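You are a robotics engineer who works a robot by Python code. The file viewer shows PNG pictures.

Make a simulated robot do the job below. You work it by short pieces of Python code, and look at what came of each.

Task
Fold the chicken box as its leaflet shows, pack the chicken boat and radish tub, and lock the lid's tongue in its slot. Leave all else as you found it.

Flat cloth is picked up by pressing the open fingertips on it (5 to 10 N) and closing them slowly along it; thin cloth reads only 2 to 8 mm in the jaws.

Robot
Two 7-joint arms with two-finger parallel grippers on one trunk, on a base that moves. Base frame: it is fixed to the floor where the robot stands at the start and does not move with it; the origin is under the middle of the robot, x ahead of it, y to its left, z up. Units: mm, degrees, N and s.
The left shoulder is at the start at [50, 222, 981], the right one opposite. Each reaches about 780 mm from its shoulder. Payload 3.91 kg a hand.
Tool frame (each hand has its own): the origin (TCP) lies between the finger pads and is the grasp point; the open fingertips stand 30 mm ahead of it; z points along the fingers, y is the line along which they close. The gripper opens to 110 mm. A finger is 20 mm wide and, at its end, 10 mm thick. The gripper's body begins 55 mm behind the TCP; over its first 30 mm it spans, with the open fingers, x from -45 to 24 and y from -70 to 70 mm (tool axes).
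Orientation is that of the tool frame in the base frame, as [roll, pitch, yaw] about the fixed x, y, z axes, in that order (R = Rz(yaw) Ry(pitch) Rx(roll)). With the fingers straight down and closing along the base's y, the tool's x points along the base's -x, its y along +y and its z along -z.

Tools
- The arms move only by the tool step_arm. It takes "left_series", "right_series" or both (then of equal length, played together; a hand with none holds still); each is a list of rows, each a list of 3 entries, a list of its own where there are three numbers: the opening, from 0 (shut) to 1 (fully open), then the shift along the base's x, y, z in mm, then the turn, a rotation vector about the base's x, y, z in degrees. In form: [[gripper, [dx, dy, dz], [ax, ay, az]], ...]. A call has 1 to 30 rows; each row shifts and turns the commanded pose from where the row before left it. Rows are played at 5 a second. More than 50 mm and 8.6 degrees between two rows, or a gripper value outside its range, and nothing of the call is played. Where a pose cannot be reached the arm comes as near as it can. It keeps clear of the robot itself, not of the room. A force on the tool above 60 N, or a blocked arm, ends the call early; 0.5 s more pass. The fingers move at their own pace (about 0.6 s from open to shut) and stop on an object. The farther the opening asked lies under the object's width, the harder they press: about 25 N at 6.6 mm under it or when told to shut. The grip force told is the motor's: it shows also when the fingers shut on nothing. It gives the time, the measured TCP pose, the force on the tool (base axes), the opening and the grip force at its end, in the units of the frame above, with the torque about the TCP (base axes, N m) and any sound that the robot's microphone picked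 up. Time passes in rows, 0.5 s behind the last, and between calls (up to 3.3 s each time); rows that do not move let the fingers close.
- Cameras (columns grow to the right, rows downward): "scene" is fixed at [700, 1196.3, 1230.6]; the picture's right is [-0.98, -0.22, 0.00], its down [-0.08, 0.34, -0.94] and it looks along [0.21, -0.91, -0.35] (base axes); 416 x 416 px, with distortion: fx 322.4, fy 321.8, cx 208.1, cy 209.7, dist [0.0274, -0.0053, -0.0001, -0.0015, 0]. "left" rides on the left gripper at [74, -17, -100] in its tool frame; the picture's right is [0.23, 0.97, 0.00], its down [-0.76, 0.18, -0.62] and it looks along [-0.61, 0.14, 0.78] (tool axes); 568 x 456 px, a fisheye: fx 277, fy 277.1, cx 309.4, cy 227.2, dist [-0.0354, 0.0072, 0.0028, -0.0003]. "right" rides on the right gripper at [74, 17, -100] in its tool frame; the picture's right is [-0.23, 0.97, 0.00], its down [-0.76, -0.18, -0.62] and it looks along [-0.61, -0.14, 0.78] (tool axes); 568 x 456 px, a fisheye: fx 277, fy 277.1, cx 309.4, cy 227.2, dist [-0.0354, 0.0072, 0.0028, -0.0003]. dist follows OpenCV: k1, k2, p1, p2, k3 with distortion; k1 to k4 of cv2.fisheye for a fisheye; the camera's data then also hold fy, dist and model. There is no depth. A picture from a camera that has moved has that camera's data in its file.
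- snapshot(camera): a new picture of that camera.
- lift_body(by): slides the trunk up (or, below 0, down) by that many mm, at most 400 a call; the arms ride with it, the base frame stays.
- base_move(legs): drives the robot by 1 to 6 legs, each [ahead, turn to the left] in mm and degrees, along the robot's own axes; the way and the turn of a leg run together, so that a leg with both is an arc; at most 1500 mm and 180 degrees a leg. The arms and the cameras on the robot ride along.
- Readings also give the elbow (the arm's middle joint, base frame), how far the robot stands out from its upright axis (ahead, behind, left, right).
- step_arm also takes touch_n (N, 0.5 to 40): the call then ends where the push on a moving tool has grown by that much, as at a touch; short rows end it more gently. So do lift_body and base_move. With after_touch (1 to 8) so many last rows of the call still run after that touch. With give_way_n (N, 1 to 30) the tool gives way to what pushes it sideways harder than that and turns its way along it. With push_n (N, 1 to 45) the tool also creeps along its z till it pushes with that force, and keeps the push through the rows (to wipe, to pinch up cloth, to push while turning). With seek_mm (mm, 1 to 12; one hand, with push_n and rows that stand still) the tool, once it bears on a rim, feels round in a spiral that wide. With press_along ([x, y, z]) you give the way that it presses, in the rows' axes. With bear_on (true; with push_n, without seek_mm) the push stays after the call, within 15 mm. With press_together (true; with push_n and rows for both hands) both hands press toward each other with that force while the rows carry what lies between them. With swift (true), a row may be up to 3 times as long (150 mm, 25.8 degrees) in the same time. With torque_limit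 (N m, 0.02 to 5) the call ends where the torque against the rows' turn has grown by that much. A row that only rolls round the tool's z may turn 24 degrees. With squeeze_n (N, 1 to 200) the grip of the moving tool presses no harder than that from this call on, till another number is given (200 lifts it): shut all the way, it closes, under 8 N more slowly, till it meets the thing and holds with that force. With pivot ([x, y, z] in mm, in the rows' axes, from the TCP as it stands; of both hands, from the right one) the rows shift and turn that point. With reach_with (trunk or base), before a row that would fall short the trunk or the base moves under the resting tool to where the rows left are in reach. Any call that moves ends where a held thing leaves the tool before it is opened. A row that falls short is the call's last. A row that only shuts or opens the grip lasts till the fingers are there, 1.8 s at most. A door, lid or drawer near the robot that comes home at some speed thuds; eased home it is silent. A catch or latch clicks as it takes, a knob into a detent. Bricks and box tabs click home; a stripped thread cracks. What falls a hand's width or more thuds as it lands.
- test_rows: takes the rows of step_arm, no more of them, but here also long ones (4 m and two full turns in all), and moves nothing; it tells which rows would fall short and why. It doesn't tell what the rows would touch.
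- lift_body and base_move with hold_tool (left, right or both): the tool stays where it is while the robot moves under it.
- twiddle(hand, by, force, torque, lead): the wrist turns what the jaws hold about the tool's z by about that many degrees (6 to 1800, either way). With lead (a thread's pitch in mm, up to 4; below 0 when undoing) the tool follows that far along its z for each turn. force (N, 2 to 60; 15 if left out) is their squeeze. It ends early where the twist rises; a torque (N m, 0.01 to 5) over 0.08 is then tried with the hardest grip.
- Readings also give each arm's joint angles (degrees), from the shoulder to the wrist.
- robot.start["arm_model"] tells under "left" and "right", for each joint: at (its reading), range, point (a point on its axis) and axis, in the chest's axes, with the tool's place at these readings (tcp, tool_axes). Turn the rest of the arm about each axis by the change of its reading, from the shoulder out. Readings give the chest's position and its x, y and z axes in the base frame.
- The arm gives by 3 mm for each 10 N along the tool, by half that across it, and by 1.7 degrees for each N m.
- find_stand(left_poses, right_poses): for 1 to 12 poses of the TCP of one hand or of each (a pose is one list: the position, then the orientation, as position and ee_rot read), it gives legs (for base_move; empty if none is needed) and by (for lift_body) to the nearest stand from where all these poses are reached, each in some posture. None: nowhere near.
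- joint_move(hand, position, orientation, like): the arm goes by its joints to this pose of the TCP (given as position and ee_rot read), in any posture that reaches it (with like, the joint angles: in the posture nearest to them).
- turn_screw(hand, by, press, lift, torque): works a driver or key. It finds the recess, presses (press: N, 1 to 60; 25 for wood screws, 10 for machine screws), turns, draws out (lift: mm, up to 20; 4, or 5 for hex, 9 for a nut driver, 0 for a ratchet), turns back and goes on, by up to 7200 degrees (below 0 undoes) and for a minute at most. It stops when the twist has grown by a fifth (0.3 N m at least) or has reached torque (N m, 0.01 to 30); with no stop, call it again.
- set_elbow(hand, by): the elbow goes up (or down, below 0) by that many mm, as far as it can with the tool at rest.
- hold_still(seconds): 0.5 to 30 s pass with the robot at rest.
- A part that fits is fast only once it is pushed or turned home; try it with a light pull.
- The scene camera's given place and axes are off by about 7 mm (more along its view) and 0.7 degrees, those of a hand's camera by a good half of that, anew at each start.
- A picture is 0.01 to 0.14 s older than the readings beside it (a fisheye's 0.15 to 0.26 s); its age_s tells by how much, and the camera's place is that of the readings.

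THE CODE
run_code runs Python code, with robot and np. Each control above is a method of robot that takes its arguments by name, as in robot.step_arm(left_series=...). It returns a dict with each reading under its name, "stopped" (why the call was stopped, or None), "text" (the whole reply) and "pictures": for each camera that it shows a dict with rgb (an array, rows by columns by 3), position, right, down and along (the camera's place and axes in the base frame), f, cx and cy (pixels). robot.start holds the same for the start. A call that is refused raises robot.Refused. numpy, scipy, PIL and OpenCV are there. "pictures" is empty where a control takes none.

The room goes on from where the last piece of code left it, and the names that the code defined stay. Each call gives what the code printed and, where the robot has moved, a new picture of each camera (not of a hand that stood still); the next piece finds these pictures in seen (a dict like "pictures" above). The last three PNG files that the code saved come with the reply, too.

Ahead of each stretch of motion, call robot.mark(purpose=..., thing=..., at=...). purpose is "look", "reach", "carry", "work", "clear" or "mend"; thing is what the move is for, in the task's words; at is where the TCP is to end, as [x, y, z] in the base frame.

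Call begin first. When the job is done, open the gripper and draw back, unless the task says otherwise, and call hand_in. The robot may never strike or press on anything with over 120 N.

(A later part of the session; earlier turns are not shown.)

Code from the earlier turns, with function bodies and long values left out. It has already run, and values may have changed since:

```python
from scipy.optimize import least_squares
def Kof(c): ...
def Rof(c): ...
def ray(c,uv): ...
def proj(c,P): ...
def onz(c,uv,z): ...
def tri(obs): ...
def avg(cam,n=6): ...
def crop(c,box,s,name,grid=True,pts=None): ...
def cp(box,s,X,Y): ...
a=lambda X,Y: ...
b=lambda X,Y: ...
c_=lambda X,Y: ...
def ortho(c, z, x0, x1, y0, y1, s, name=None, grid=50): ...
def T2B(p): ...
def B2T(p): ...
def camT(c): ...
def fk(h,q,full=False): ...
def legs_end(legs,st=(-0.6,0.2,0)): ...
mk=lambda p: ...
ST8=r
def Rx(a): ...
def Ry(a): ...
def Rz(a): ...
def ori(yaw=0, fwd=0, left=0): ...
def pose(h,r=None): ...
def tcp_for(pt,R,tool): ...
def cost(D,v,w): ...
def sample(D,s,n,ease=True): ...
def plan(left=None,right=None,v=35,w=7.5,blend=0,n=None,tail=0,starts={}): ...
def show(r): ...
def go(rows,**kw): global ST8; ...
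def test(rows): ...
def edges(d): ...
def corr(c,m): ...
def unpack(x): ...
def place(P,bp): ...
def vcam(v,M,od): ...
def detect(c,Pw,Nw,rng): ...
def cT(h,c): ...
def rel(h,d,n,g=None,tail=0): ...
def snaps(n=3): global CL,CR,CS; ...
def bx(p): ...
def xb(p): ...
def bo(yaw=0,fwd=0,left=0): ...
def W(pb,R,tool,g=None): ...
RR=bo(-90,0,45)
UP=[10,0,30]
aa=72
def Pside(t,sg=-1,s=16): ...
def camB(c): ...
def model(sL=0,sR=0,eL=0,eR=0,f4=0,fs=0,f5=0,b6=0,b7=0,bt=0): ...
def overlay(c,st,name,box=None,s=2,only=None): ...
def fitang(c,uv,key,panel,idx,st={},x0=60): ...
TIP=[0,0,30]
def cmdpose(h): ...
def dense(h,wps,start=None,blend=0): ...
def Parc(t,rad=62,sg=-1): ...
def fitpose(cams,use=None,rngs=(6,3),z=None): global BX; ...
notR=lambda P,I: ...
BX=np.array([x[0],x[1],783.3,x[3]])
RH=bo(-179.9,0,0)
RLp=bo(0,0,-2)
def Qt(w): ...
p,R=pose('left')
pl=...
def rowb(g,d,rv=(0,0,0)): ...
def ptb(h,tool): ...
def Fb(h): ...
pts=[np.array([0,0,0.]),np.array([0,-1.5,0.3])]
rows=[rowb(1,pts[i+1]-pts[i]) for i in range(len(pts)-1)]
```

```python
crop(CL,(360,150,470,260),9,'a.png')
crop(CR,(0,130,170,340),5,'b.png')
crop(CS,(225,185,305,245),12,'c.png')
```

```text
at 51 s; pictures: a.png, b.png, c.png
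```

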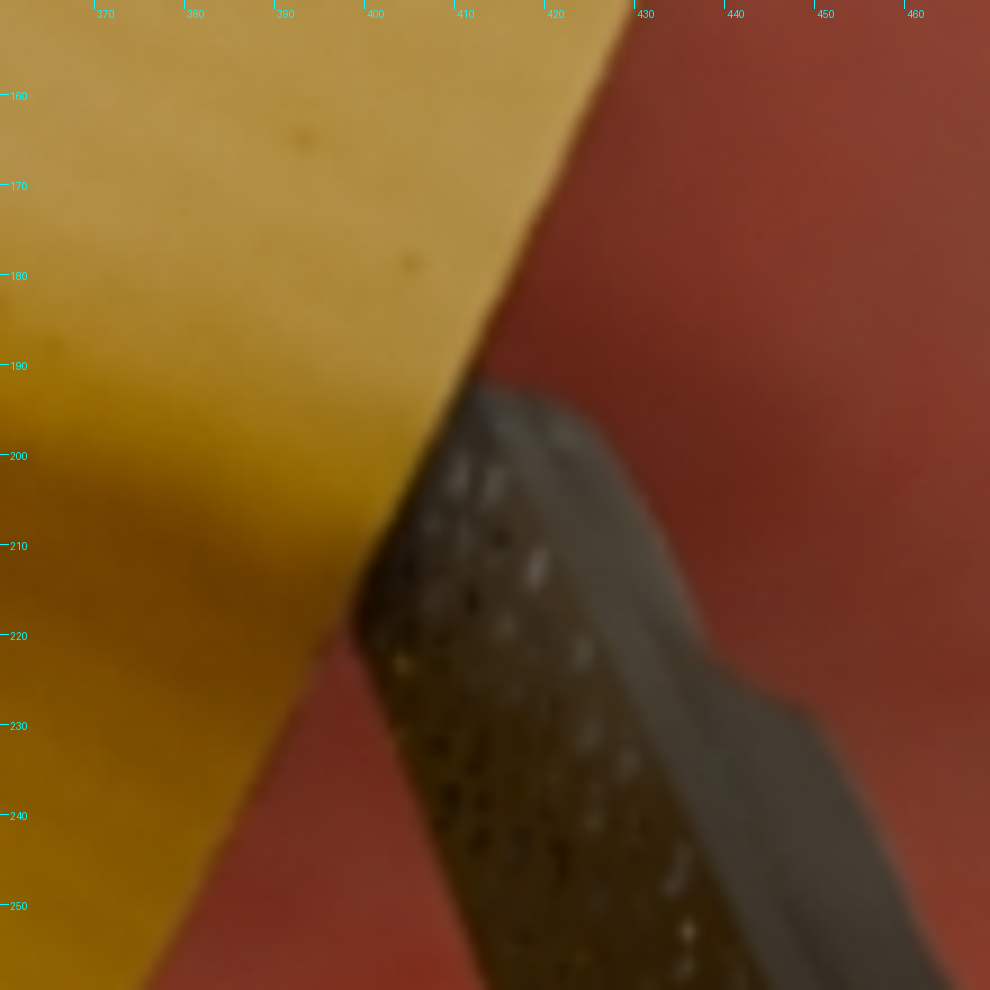

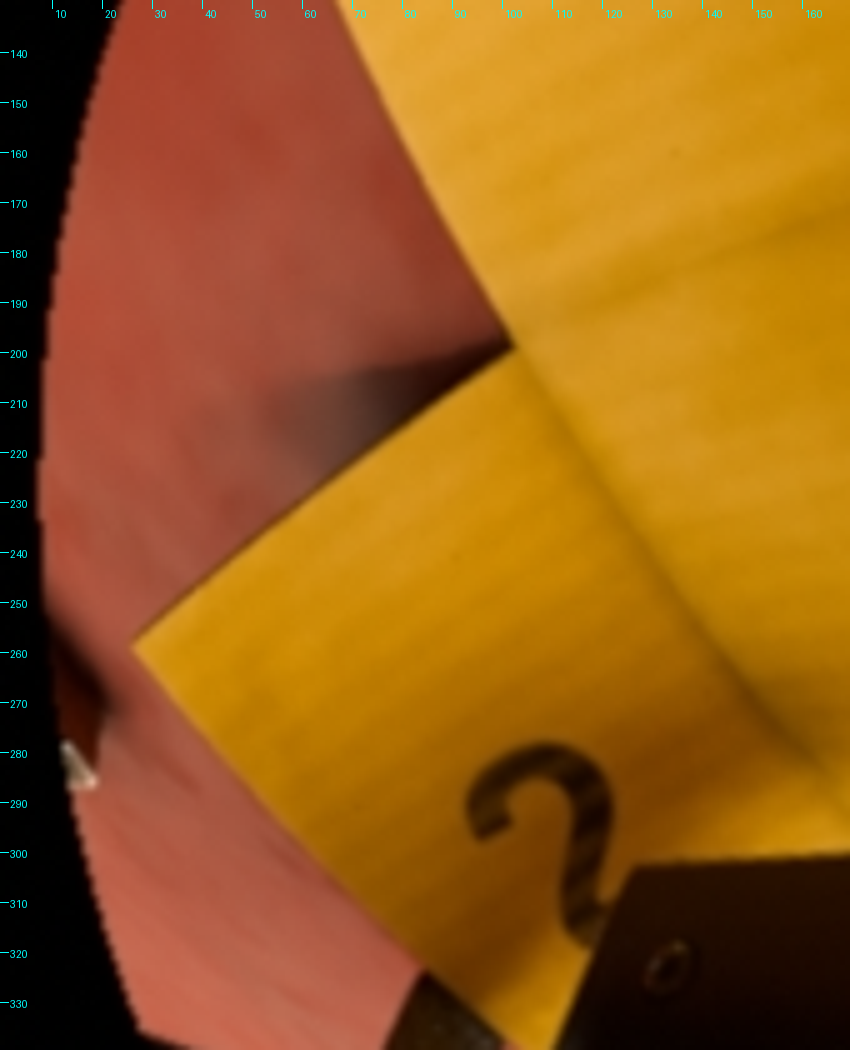

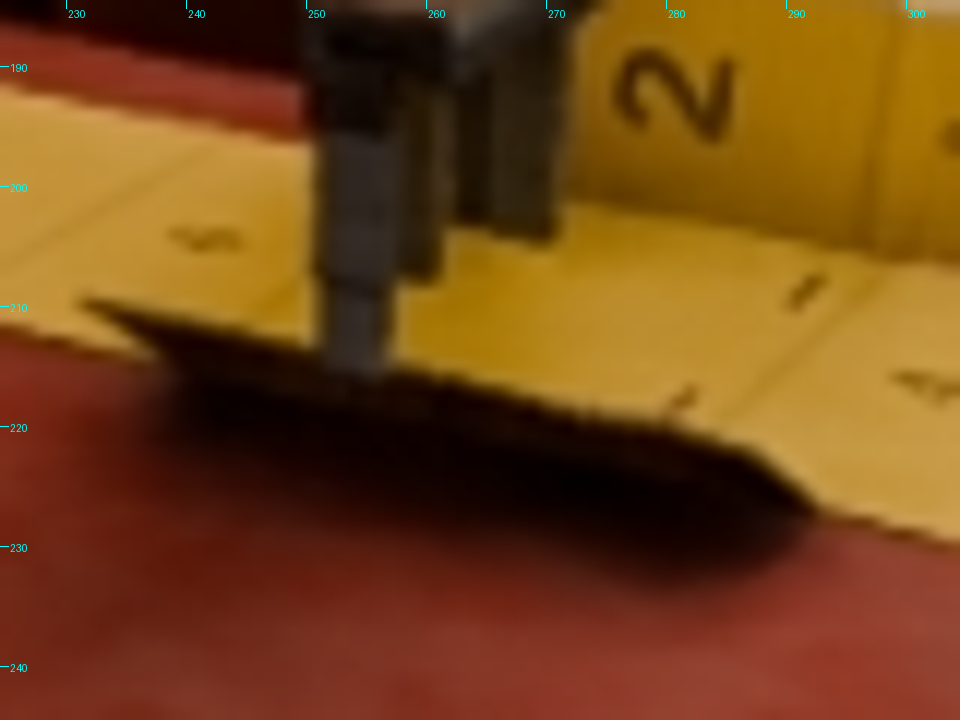

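```python
def Qarc(t,rad,off=2.):
    c,s_=np.cos(np.radians(t)),np.sin(np.radians(t))
    return [70,106.5+rad*c+off*s_,-1.5+rad*s_-off*c]
wps=[]
for t in np.linspace(38,70,9):
    k=(t-33)/37; w_=110-55*k
    wps.append(W(Qarc(t,85-6*k),bo(0,0,-2-30*min(1,k*1.2)),Qt(w_),w_/110))
robot.mark(purpose="work",thing="chicken box's left side flap 2",at=T2B(wps[-1][0]).tolist())
# keep the fingers as they are while the edge is on the tip
wps=[W(Qarc(t,85-6*(t-33)/37),bo(0,0,-2-30*min(1,(t-33)/37*1.2)),Qt(110),1.0) for t in np.linspace(38,70,9)]
r=go(plan(left=wps,v=14,w=6,tail=2))
print(ptb('left',Qt(110)),Fb('left'),Fb('right'))
snaps()
overlay(CL,dict(sR=80,eR=-21,sL=70),'a.png')
```

```text
left tcp [663.6 375.3 912.1] tip [664.5 359.1 886.9] z [0.03, -0.541, -0.841] y [-0.047, 0.839, -0.542] F [1.2 1.7 0.6] T [0.14, -0.02, -0.03] w 109.9 gf 0.2 q [63.5, 38.6, -73.3, 102.7, 85.8, -65.1, 59.6]
right tcp [741.  245.2 812.9] tip [740.9 245.3 782.9] z [-0.002, 0.002, -1.0] y [0.059, -0.998, -0.002] F [-2.3 -3.  17.1] T [-0.06, 0.09, 0.12] w 50.0 gf 0.1 q [81.4, 15.9, -108.6, 69.0, -90.3, 67.6, 52.0]
stopped: None | chest [ 230.3  317.9 1161.4] | ['left_mean force: [1.43, 1.78, -0.1]', 'right_mean force: [-4.39, -2.33, 16.59]', "left joints allow a turn about the tool's z of: [230.0, -110.0]"]
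[ 66.5 133.2  73.8] [ 0.8  2.2 -0.1] [-3.4 -3.6 16.6]
at 53 s; pictures: scene, left, a.png
```

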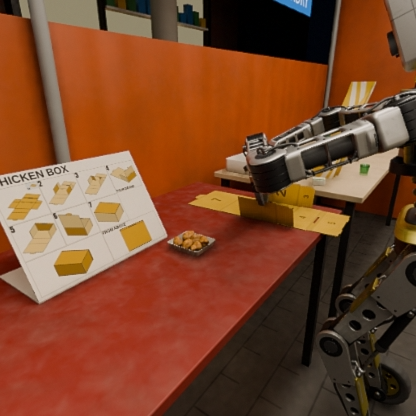

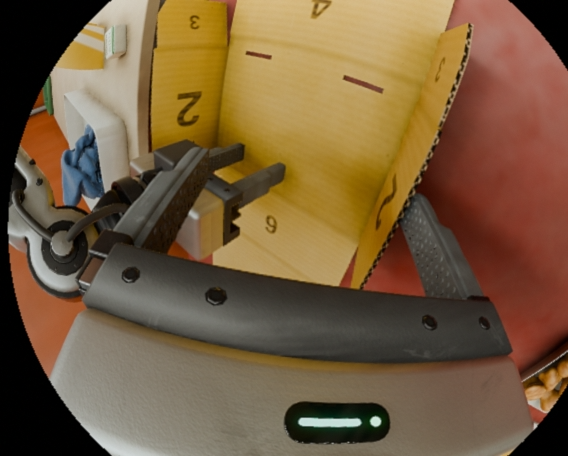

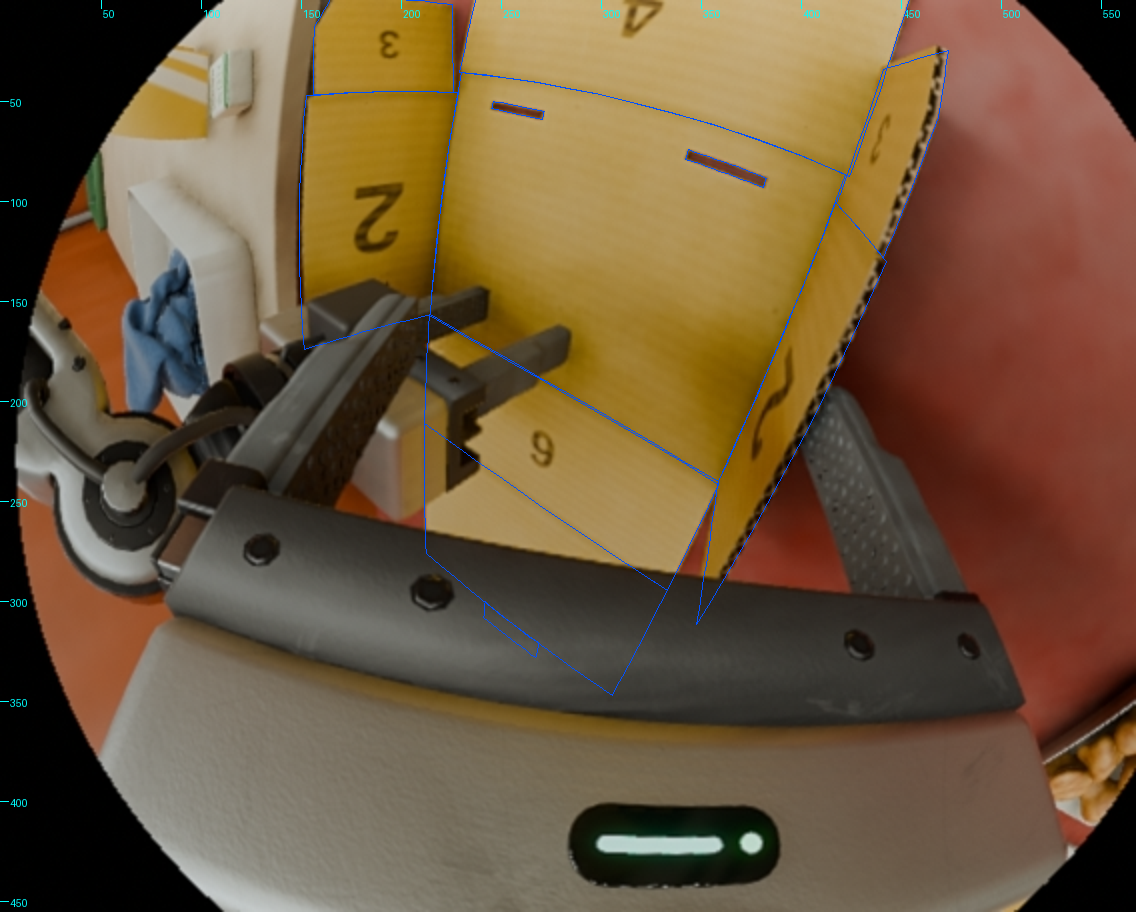

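```python
wps=[]
for t in np.linspace(76,132,12):
    k=min(1,(t-70)/35); w_=110-68*k; q=Qarc(t,79); q[0]=66
    wps.append(W(q,bo(0,0,-32-8*k),Qt(w_),w_/110))
robot.mark(purpose="work",thing="chicken box's left side flap 2",at=T2B(wps[-1][0]).tolist())
r=go(plan(left=wps,v=10,w=6,tail=3))
print(ptb('left',Qt(r['left_grip_width'])),Fb('left'),Fb('right'))
snaps()
overlay(CL,dict(sR=80,eR=-21,sL=132),'a.png')
```

```text
left tcp [668.3 331.9 878.7] tip [669.4 312.7 855.7] z [0.037, -0.639, -0.768] y [-0.042, 0.767, -0.64] F [0.4 2.1 1.2] T [0.03, -0.06, -0.01] w 41.6 gf 0.3 q [57.5, 32.9, -73.3, 97.0, 84.2, -56.5, 55.7]
right tcp [741.  245.2 812.9] tip [740.9 245.2 782.9] z [-0.002, -0.0, -1.0] y [0.059, -0.998, 0.0] F [-2.1 -4.1 17. ] T [-0.06, 0.11, 0.11] w 50.0 gf 0.0 q [81.4, 15.9, -108.6, 69.0, -90.3, 67.6, 52.1]
stopped: None | chest [ 230.3  317.8 1161.4] | ['left_mean force: [1.05, 0.39, 0.62]', 'right_mean force: [-4.23, -2.27, 17.29]', "left joints allow a turn about the tool's z of: [220.0, -120.0]"]
[68.7 56.4 59. ] [0.9 0.7 0.6] [-3.2 -3.5 17.3]
at 55 s; pictures: scene, left, a.png
```

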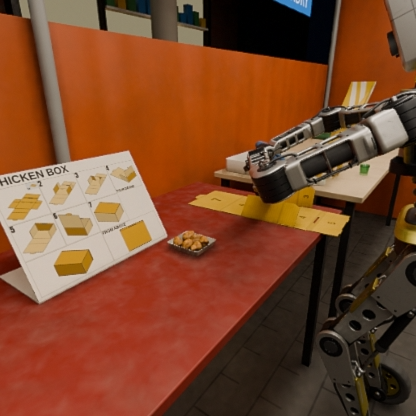

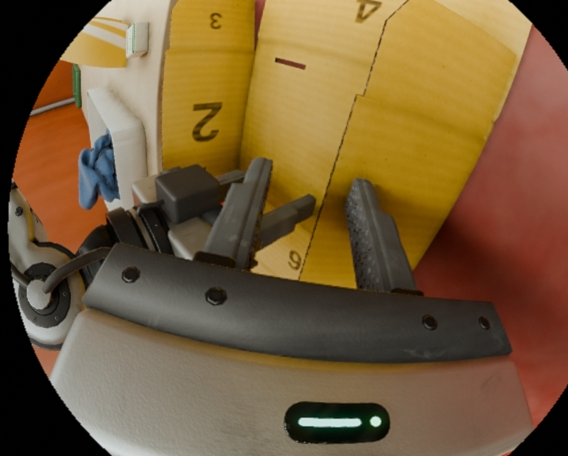

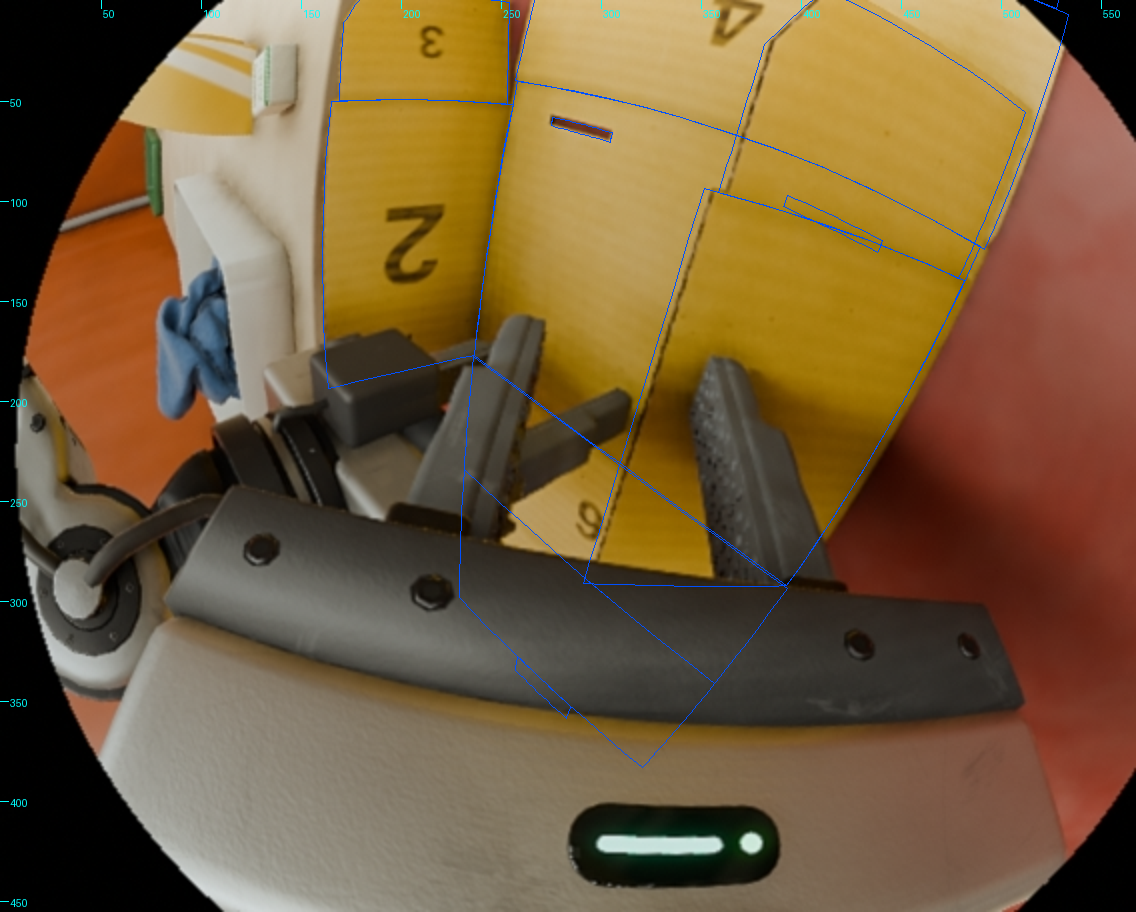

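```python
wps=[]
for t in np.linspace(125,48,14):
    k=min(1,max(0,(115-t)/45)); w_=42+60*k; q=Qarc(t,76); q[0]=66
    wps.append(W(q,bo(0,0,-40),Qt(w_),w_/110))
robot.mark(purpose="clear",thing="chicken box's left side flap 2",at=T2B(wps[-1][0]).tolist())
r=go(plan(left=wps,v=12,w=6,tail=2))
print(ptb('left',Qt(r['left_grip_width'])),Fb('left'),Fb('right'))
snaps()
overlay(CL,dict(sR=80,eR=-21,sL=60),'a.png')
```

```text
left tcp [660.3 408.1 890.2] tip [661.4 388.7 867.3] z [0.037, -0.646, -0.763] y [-0.046, 0.761, -0.647] F [ 1.2 -1.1  0.2] T [-0.0, -0.02, 0.0] w 102.5 gf 0.0 q [55.0, 45.7, -68.5, 102.4, 92.2, -58.8, 47.0]
right tcp [741.  245.4 812.9] tip [741.  245.3 782.9] z [-0.002, -0.0, -1.0] y [0.059, -0.998, 0.0] F [-2.4 -1.8 17. ] T [-0.05, 0.08, 0.06] w 50.0 gf 0.0 q [81.4, 15.9, -108.6, 69.0, -90.3, 67.6, 52.1]
stopped: None | chest [ 230.2  317.8 1161.4] | ['left_mean force: [-0.13, 0.16, -0.41]', 'right_mean force: [-3.69, -1.96, 16.9]', "left joints allow a turn about the tool's z of: [210.0, -120.0]"]
[ 64.9 155.8  50.9] [-0.2  0.1 -0.4] [-2.8 -3.1 16.9]
at 58 s; pictures: scene, left, a.png
```

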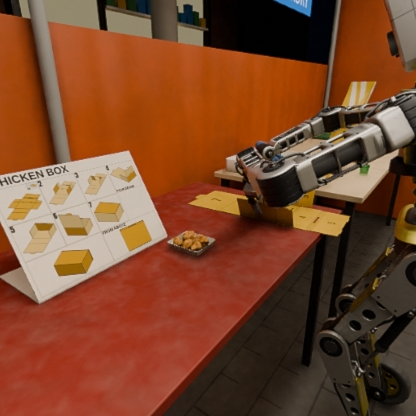

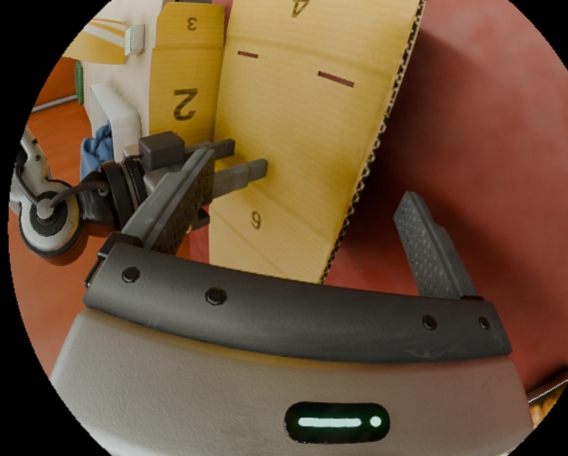

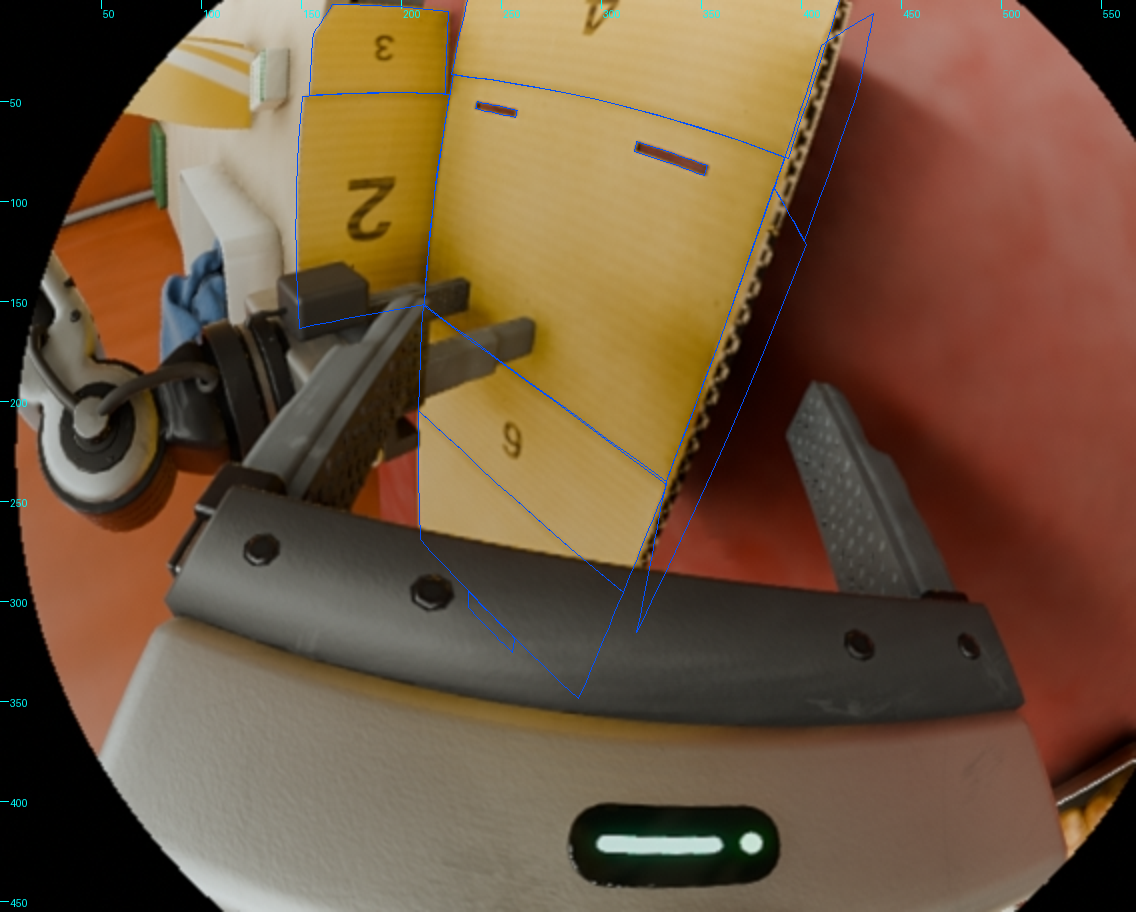

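```python
print(fitang(CL,(387,118),'sL','sideL',3,x0=65))
def boxes(h,w):
    cy=-17 if h=='left' else 17; B={}
    for sg,nm in((1,'+'),(-1,'-')):
        yy=lambda a,b: sorted([sg*(w/2+a),sg*(w/2+b)])
        B['tip'+nm]=[[-10,10],yy(0,10),[5,30]]; B['fing'+nm]=[[-11,11],yy(0,16),[-55,5]]; B['car'+nm]=[[-13,13],yy(-3,19),[-62,-51]]
    B['rail']=[[-24,24],[-70,70],[-72,-55]]; B['hous']=[[-30,30],[-62,62],[-100,-70]]; B['motor']=[[-50,-24],[-30,30],[-100,-60]]
    B['wrist']=[[-42,42],[-42,42],[-230,-100]]; B['cam']=[[55,95],[cy-22,cy+22],[-128,-85]]; B['brk']=[[30,70],[cy-15,cy+15],[-140,-105]]
    return {k:np.array(v,float) for k,v in B.items()}
def sdbox(q,b):
    d=np.maximum(b[:,0]-q,q-b[:,1]); return np.linalg.norm(np.maximum(d,0),axis=1)+np.minimum(d.max(1),0)
def cloud(st,step=4):
    out={}
    for k,p in model(**st).items():
        if 'slot' in k: continue
        pts=[]
        for i in range(1,len(p)-1):
            n=int(max(np.linalg.norm(p[i]-p[0]),np.linalg.norm(p[i+1]-p[0]))/step)+1
            u,v=np.meshgrid(np.arange(n+1),np.arange(n+1)); m=u+v<=n
            pts.append(p[0]+np.outer(u[m]/n,p[i]-p[0])+np.outer(v[m]/n,p[i+1]-p[0]))
        out[k]=bx(np.concatenate(pts))
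    return out
def handcloud(h,p,R,w):
    pts=[]
    for b in boxes(h,w).values():
        g=np.stack(np.meshgrid(*[np.linspace(lo,hi,max(2,int((hi-lo)/8)+1)) for lo,hi in b]),-1).reshape(-1,3); pts.append(g)
    return np.concatenate(pts)@R.T+p
def clear(h,p,R,w,cl,thr=6):
    B=boxes(h,w); out={}
    for k,P in cl.items():
        q=(P-p)@R
        for nm,b in B.items():
            d=sdbox(q,b).min()
            if d<thr: out[k+':'+nm]=round(float(d),1)
    zmin=handcloud(h,p,R,w)[:,2].min()-780
    if zmin<thr: out['tableplane']=round(float(zmin),1)
    return out
def check(h,wps,st,other=True,every=12,blend=0,thr=6,start=None):
    cl=cloud(st); o='left' if h=='right' else 'right'
    if other is True: cl['other']=handcloud(o,*pose(o),ST8[o+'_grip_width'])
    elif other is not False: cl['other']=handcloud(o,*other)
    P,Q,G=dense(h,wps,start,blend); Q=Q.as_matrix()
    for i in list(range(0,len(P),every))+[len(P)-1]:
        c=clear(h,P[i],Q[i],G[i]*110,cl,thr)
        if c: print(i,'/',len(P),xb(P[i]+Q[i][:,2]*30),c)
RE=bo(0,35,0)
FWo=[-10,10,30]   # forward, left corner of the shut fingertips
FWi=[-10,-10,30]
p,R=pose('left')
appr=[(p+Rz(BX[3])@[-120,6,8],R,0.93),W([-75,140,50],bo(0,22,-22),TIP,0.2),W([-50,140,20],bo(0,35,-8),TIP,0.0),W([-39,138,14],bo(0,35,-6),TIP,0.0)]
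ST=dict(sR=80,eR=-21,sL=65)
check('left',appr,ST,blend=15)
earL=[W([-39,112,14],RE,TIP),W([-36,92,17],RE,TIP),W([-24,76,25],RE,TIP),W([-6,69,34],RE,TIP),W([12,69,39],RE,TIP),W([29,73,39],RE,TIP)]
test(plan(left=appr+earL,v=22))
check('left',earL[-1:],dict(sR=80,eR=-21,sL=80,eL=130),start=earL[-2][:2])
toR=[W([-10,66,36],RE,TIP),W([-50,40,30],RE,TIP),W([-72,-100,22],RE,TIP),W([-72,-150,18],RE,TIP),W([-38,-156,14],RE,TIP)]
test(plan(left=appr+earL+toR,v=45))
```

```text
(64.4, array([ 0.7, -2. ]))
276 / 323 [-61.1 140.   33. ] {'earL:tip-': 5.8}
288 / 323 [-57.2 140.   28.4] {'earL:tip-': 4.8}
312 / 323 [-47.  139.4  18.9] {'earL:fing-': 5.7}
322 / 323 [-39. 138.  14.] {'earL:tip-': 4.9, 'earL:fing-': -0.8}
{'left_series': 20} every row is in reach
0 / 18 [12. 69. 39.] {'sideL:tip+': 3.5, 'earL:tip+': 3.6}
12 / 18 [24.  71.8 39. ] {'sideL:tip+': 5.0, 'sideL:fing+': 3.0, 'earL:tip+': 5.4, 'earL:fing+': 3.2}
17 / 18 [29. 73. 39.] {'sideL:tip+': 5.9, 'sideL:fing+': 3.0, 'earL:fing+': 3.1}
{'left_series': 21} left hand would fall short: row 20 (row 20: the arm would meet the robot's body; short by 36.0 mm and 0.0 degrees; no clear posture reaches the last pose from here; it does with the tool turned by [-12.0, 4.0, -9.0] degrees about the base axes; with reach_with the robot looks for a place from which the rows are in reach)
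at 58 s; pictures: scene
```

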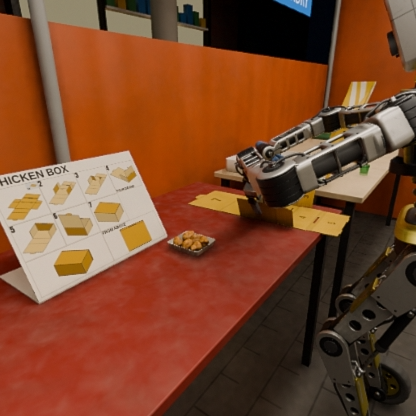

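```python
p,R=pose('left')
appr=[(p+Rz(BX[3])@[-120,6,8],R,0.93),W([-75,144,50],bo(0,22,-22),TIP,0.2),W([-50,147,20],bo(0,35,-8),TIP,0.0),W([-39,144,14],bo(0,35,-6),TIP,0.0)]
robot.mark(purpose="reach",thing="chicken box's left ear 3",at=T2B(appr[-1][0]).tolist())
r=go(plan(left=appr,v=26,blend=15))
robot.mark(purpose="work",thing="chicken box's left ear 3",at=T2B(earL[-1][0]).tolist())
r=go(plan(left=earL,v=11,blend=6,tail=2))
print(ptb('left',TIP),Fb('left'),Fb('right'))
snaps()
overlay(CL,dict(sR=80,eR=-21,sL=80,eL=125),'a.png')
crop(CS,(200,150,360,260),7,'c.png')
```

```text
left tcp [541.7 412.4 820.7] tip [559.1 410.9 796.3] z [0.579, -0.05, -0.814] y [-0.056, 0.993, -0.101] F [ 0.3 -0.3 -0.2] T [-0.02, -0.02, -0.01] w 0.0 gf 18.4 q [38.3, 38.2, -89.3, 133.2, 3.4, -91.4, 94.9]
right tcp [741.1 245.5 812.9] tip [741.  245.5 782.9] z [-0.002, -0.0, -1.0] y [0.059, -0.998, 0.0] F [-1.9 -2.7 18.4] T [-0.05, 0.11, 0.08] w 49.9 gf 0.1 q [81.4, 15.8, -108.6, 68.9, -90.4, 67.5, 52.2]
stopped: None | chest [ 229.8  318.  1162.7] | ["left joints allow a turn about the tool's z of: [330.0, -120.0]"]
left tcp [607.9 343.1 849.2] tip [625.  344.  824.6] z [0.57, 0.03, -0.821] y [-0.055, 0.998, -0.001] F [-2.  -0.1  0.1] T [0.03, 0.04, 0.01] w 0.0 gf 17.1 q [46.3, 19.0, -82.4, 117.0, 14.0, -100.5, 86.8]
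right tcp [741.2 245.5 812.9] tip [741.1 245.5 782.9] z [-0.002, -0.0, -1.0] y [0.058, -0.998, 0.0] F [-2.4 -3.3 18.8] T [-0.04, 0.06, 0.09] w 49.9 gf 0.1 q [81.4, 15.8, -108.6, 68.9, -90.4, 67.6, 52.2]
stopped: None | chest [ 229.7  317.9 1162.3] | ['left_mean force: [-1.19, 0.48, -0.65]', 'right_mean force: [-3.55, -2.11, 19.04]', "left joints allow a turn about the tool's z of: [320.0, -120.0]"]
[26.1 74.2 41.3] [-1.3  0.1 -0.7] [-2.7 -3.2 19. ]
at 65 s; pictures: scene, left, a.png, c.png
```

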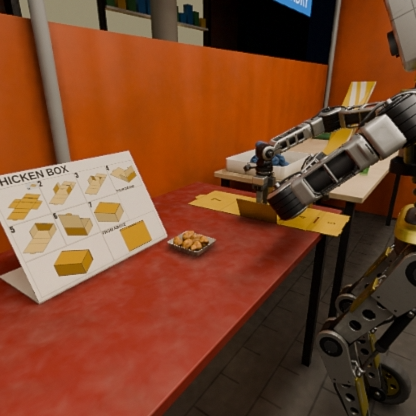

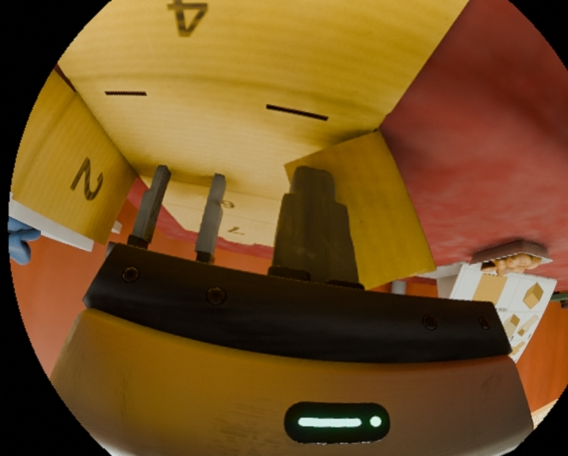

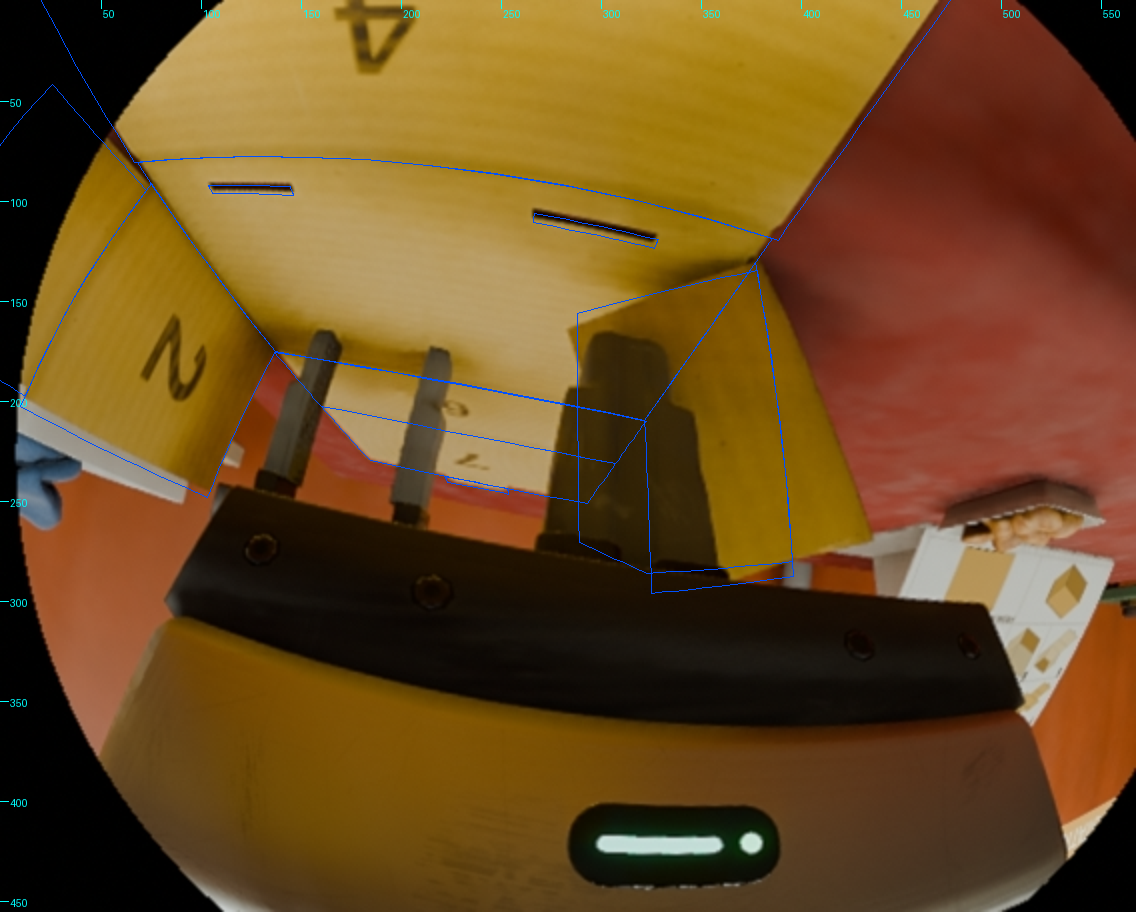

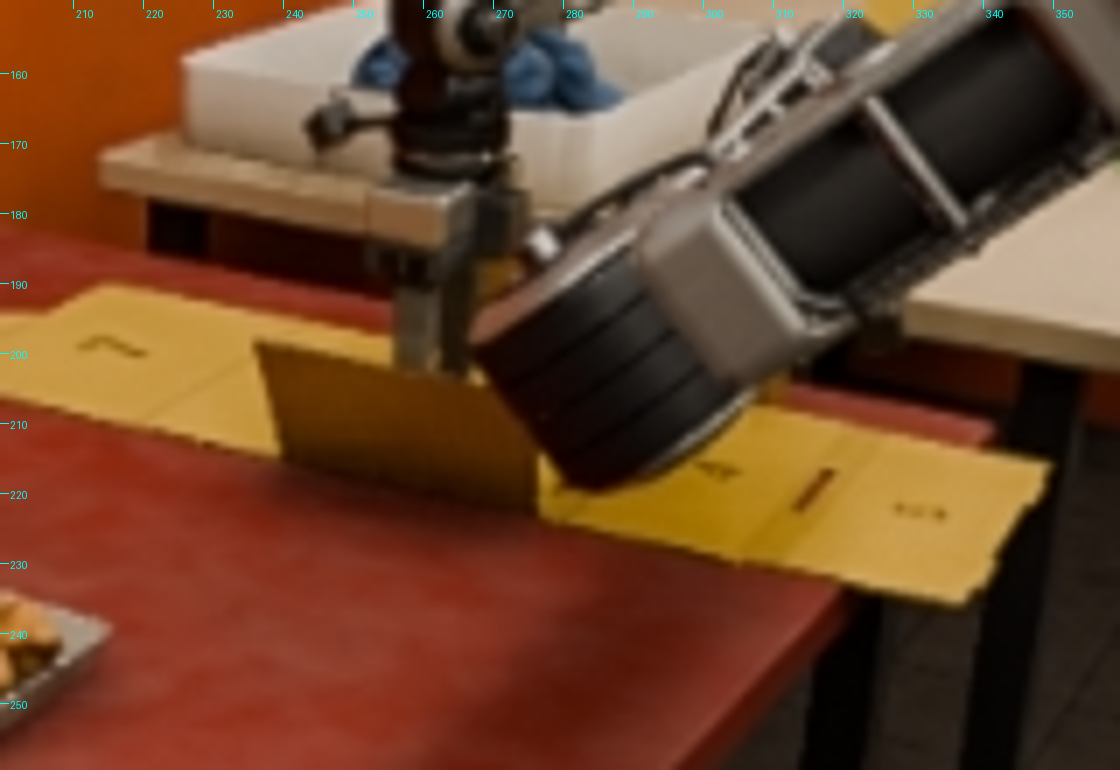

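```python
print('elbows',B2T(r['left_elbow']),B2T(r['right_elbow']))
def fit2(c,obs,keys,st,x0):
    cb=camB(c)
    def f(t):
        m=model(**{**st,**dict(zip(keys,t))}); return np.concatenate([proj(cb,m[p][i])[0]-uv for p,i,uv in obs])
    s=least_squares(f,x0); return s.x.round(1),s.fun.round(1)
print(fit2(CL,[('earL',1,(435,270)),('earL',4,(284,164))],['sL','eL'],{},[65,120]))
for fw,lf in ((30,0),(25,0),(20,0),(25,-6),(30,-8)):
    Rr=bo(0,fw,lf)
    toR=[W([-10,66,36],RE,TIP),W([-50,40,30],RE,TIP),W([-66,-100,22],Rr,TIP),W([-66,-150,18],Rr,TIP),W([-38,-153,14],Rr,TIP)]
    print(fw,lf,end=' '); test(plan(left=toR,v=30,blend=10))
```

```text
elbows [486.2 622.1 965.4] [ 573.3   38.4 1114. ]
(array([ 62.9, 104.9]), array([ 0.2,  0.4, -1.3,  0.5]))
30 0 {'left_series': 11} left hand would fall short: row 9, 10 (row 9: the arm would meet the robot's body; short by 10.0 mm and 0.0 degrees; no clear posture reaches the last pose from here; it does with the tool turned by [-12.0, 4.0, -7.0] degrees about the base axes; with reach_with the robot looks for a place from which the rows are in reach)
25 0 {'left_series': 11} left hand would fall short: row 9, 10 (row 9: the arm would meet the robot's body; short by 10.0 mm and 0.0 degrees; no clear posture reaches the last pose from here; it does with the tool turned by [-13.0, 4.0, -6.0] degrees about the base axes; with reach_with the robot looks for a place from which the rows are in reach)
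20 0 {'left_series': 11} left hand would fall short: row 10 (row 10: the arm would meet the robot's body; short by 27.0 mm and 0.0 degrees; no clear posture reaches the last pose from here; it does with the tool turned by [-13.0, 5.0, -5.0] degrees about the base axes; with reach_with the robot looks for a place from which the rows are in reach)
25 -6 {'left_series': 11} left hand would fall short: row 10 (row 10: the arm would meet the robot's body; short by 13.0 mm and 0.0 degrees; the last pose is in reach with the trunk moved by -50.0 mm; with reach_with the robot looks for a place from which the rows are in reach)
30 -8 {'left_series': 11} left hand would fall short: row 11 (row 11: the arm would meet the robot's body; short by 7.0 mm and 0.0 degrees; the last pose is in reach with the trunk moved by -50.0 mm; with reach_with the robot looks for a place from which the rows are in reach)
at 65 s; pictures: scene
```

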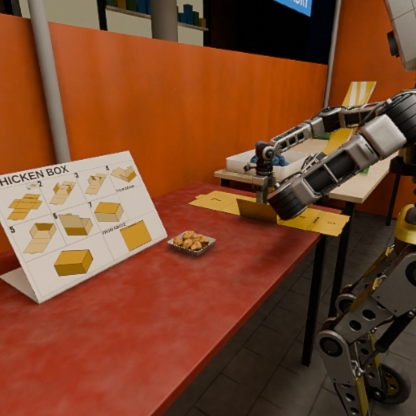

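```python
for yw,fw,lf in ((0,30,-12),(-10,30,-12),(0,35,-14),(-10,35,-14),(0,35,-18),(0,25,-12)):
    Rr=bo(yw,fw,lf)
    toR=[W([-10,66,36],RE,TIP),W([-50,40,30],RE,TIP),W([-64,-100,22],Rr,TIP),W([-64,-146,16],Rr,TIP),W([-42,-150,12],Rr,TIP)]
    print(yw,fw,lf,end=' '); test(plan(left=toR,v=20,blend=8))
```

```text
0 30 -12 {'left_series': 16} every row is in reach
-10 30 -12 {'left_series': 16} every row is in reach
0 35 -14 {'left_series': 16} every row is in reach
-10 35 -14 {'left_series': 16} every row is in reach
0 35 -18 {'left_series': 16} every row is in reach
0 25 -12 {'left_series': 16} every row is in reach
at 65 s; pictures: scene
```

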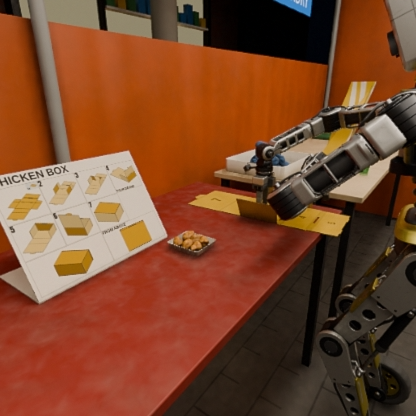

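```python
Rr=bo(0,35,-14)
more=[W([36,73,35],RE,TIP),W([43,74,32],RE,TIP)]
toR=[W([20,68,36],RE,TIP),W([-15,66,34],RE,TIP),W([-55,45,28],RE,TIP),W([-68,-100,20],Rr,TIP),W([-66,-150,15],Rr,TIP),W([-42,-155,12],Rr,TIP)]
check('left',toR[2:],dict(sR=80,eR=-21,sL=63,eL=65),blend=8,start=toR[1][:2],every=8)
robot.mark(purpose="work",thing="chicken box's left ear 3",at=T2B(more[-1][0]).tolist())
r=go(plan(left=more,v=9))
snaps(1); CLe=CL
overlay(CL,dict(sR=80,eR=-21,sL=63,eL=135),'b.png')
robot.mark(purpose="reach",thing="chicken box's right ear 3",at=T2B(toR[-1][0]).tolist())
r=go(plan(left=toR,v=20,blend=8))
print(ptb('left',TIP),Fb('left'),Fb('right'),B2T(r['left_elbow']))
snaps()
overlay(CL,dict(sR=80,eR=-21,sL=63,eL=65),'a.png')
```

```text
0 / 259 [-15.  66.  34.] {'earL:tip+': -2.6, 'earL:tip-': -0.4}
8 / 259 [-22.1  62.3  32.9] {'earL:tip+': 1.6, 'earL:tip-': 3.7}
258 / 259 [ -42. -155.   12.] {'earR:fing+': 4.7}
left tcp [626.2 344.  839.6] tip [643.4 345.  815. ] z [0.571, 0.031, -0.82] y [-0.057, 0.998, -0.001] F [-1.3  0.1  0.6] T [0.03, 0.01, 0.02] w 0.0 gf 17.4 q [46.4, 19.3, -81.8, 113.2, 14.2, -96.7, 85.3]
right tcp [741.2 245.5 812.9] tip [741.2 245.5 782.9] z [0.0, -0.0, -1.0] y [0.058, -0.998, 0.0] F [-2.1 -3.5 18.2] T [-0.06, 0.07, 0.06] w 49.9 gf 0.0 q [81.4, 15.8, -108.6, 68.9, -90.4, 67.6, 52.2]
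stopped: None | chest [ 229.7  318.  1162.3] | ["left joints allow a turn about the tool's z of: [320.0, -120.0]"]
left tcp [551.8 116.8 817.4] tip [569.4 112.  793.6] z [0.587, -0.16, -0.794] y [-0.06, 0.969, -0.24] F [-0.2 -0.7  0.6] T [0.04, -0.01, 0.03] w 0.0 gf 17.5 q [38.0, -17.7, -89.1, 82.1, 1.6, -90.0, 99.6]
right tcp [741.2 245.6 812.9] tip [741.2 245.6 782.9] z [0.0, -0.0, -1.0] y [0.058, -0.998, 0.0] F [-1.5 -4.  18.7] T [-0.05, 0.09, 0.05] w 49.9 gf 0.0 q [81.4, 15.8, -108.6, 69.0, -90.4, 67.6, 52.2]
stopped: None | chest [ 230.5  318.2 1161.6] | ["left joints allow a turn about the tool's z of: [300.0, -30.0]"]
[ -42.5 -154.3   10.3] [-0.3 -0.7  0.6] [-1.7 -3.9 18.7] [452.9 435.8 941.6]
at 70 s; pictures: scene, left, b.png, a.png
```

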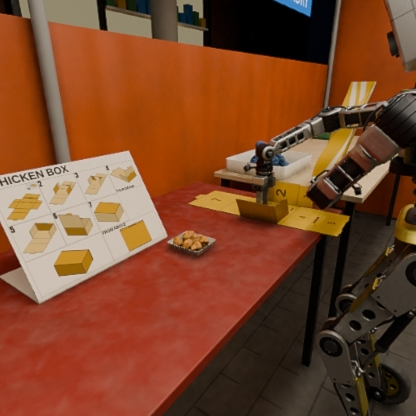

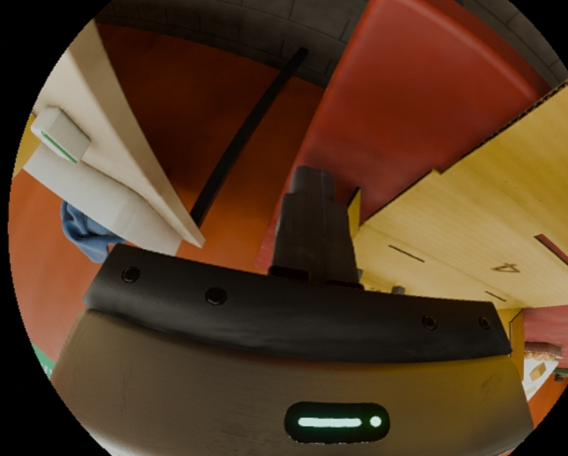

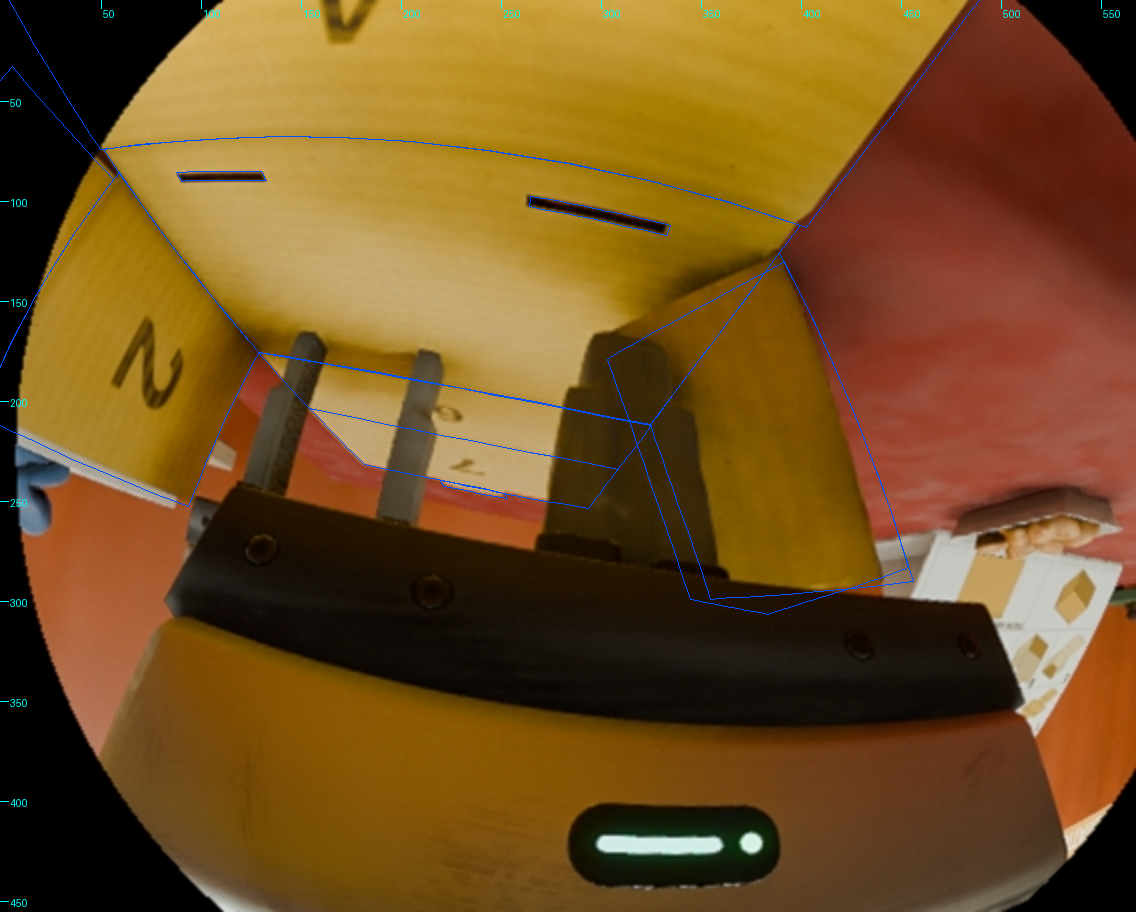

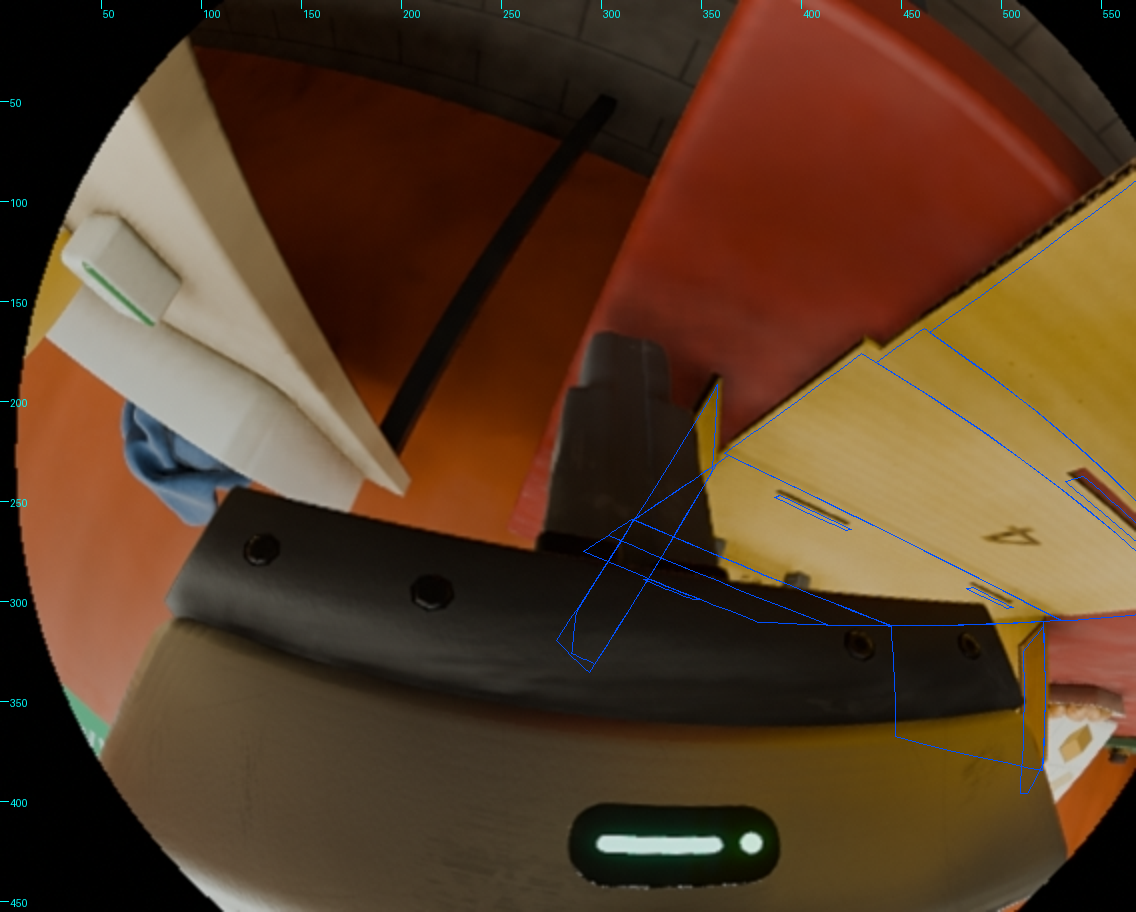

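```python
earR=[W([-39,-135,14],bo(0,35,-10),TIP),W([-39,-112,14],bo(0,35,-4),TIP),W([-36,-92,17],RE,TIP),W([-24,-76,25],RE,TIP),W([-6,-69,34],RE,TIP),W([12,-69,39],RE,TIP),W([29,-72,37],RE,TIP),W([42,-73,32],RE,TIP)]
back=[W([20,-68,36],RE,TIP),W([-15,-63,34],RE,TIP),W([-45,-45,40],RE,TIP),W([-62,0,60],bo(0,30,0),TIP)]
test(plan(left=earR+back,v=14,blend=4))
robot.mark(purpose="work",thing="chicken box's right ear 3",at=T2B(earR[-1][0]).tolist())
r=go(plan(left=earR,v=12,blend=6))
snaps(1)
overlay(CL,dict(sR=70,eR=125,sL=63,eL=62),'b.png')
if r['stopped'] is None:
    robot.mark(purpose="clear",thing="chicken box's right ear 3",at=T2B(back[-1][0]).tolist())
    r=go(plan(left=back,v=18,blend=8))
print(ptb('left',TIP),Fb('left'),Fb('right'),B2T(r['left_elbow']))
snaps()
overlay(CL,dict(sR=70,eR=62,sL=63,eL=62),'a.png')
```

```text
{'left_series': 22} every row is in reach
left tcp [633.2 197.5 840.3] tip [650.5 198.3 815.8] z [0.574, 0.027, -0.818] y [-0.05, 0.999, -0.003] F [-0.6 -0.4  0.7] T [-0.0, -0.02, 0.0] w 0.0 gf 17.4 q [47.2, -9.2, -82.3, 84.9, 10.8, -96.6, 85.0]
right tcp [741.3 245.8 812.9] tip [741.3 245.8 782.9] z [0.0, -0.0, -1.0] y [0.058, -0.998, 0.0] F [-0.8 -2.7 18.8] T [-0.06, 0.04, 0.04] w 49.9 gf 0.0 q [81.3, 15.8, -108.6, 68.8, -90.4, 67.5, 52.2]
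stopped: None | chest [ 230.6  317.  1162.4] | ["left joints allow a turn about the tool's z of: [290.0, -80.0]"]
left tcp [524.2 265.3 869.3] tip [539.1 266.2 843.3] z [0.498, 0.031, -0.867] y [-0.063, 0.998, 0.0] F [-0.3  0.9  0.3] T [-0.03, -0.01, -0.02] w 0.0 gf 17.5 q [47.8, 0.9, -89.1, 115.6, 19.9, -115.1, 99.6]
right tcp [739.1 246.7 811.1] tip [739.1 246.7 781.1] z [0.0, -0.0, -1.0] y [0.058, -0.998, 0.0] F [-0.7 -2.3 19.3] T [-0.04, 0.05, 0.03] w 49.9 gf 0.1 q [81.4, 15.8, -108.6, 69.0, -90.4, 67.6, 52.3]
stopped: None | chest [ 229.9  317.2 1162.8] | ["left joints allow a turn about the tool's z of: [320.0, -70.0]"]
[-64.    1.4  60. ] [-0.2  0.9  0.3] [-0.8 -2.3 19.3] [500.2 529.1 962.3]
at 75 s; pictures: scene, left, b.png, a.png
```

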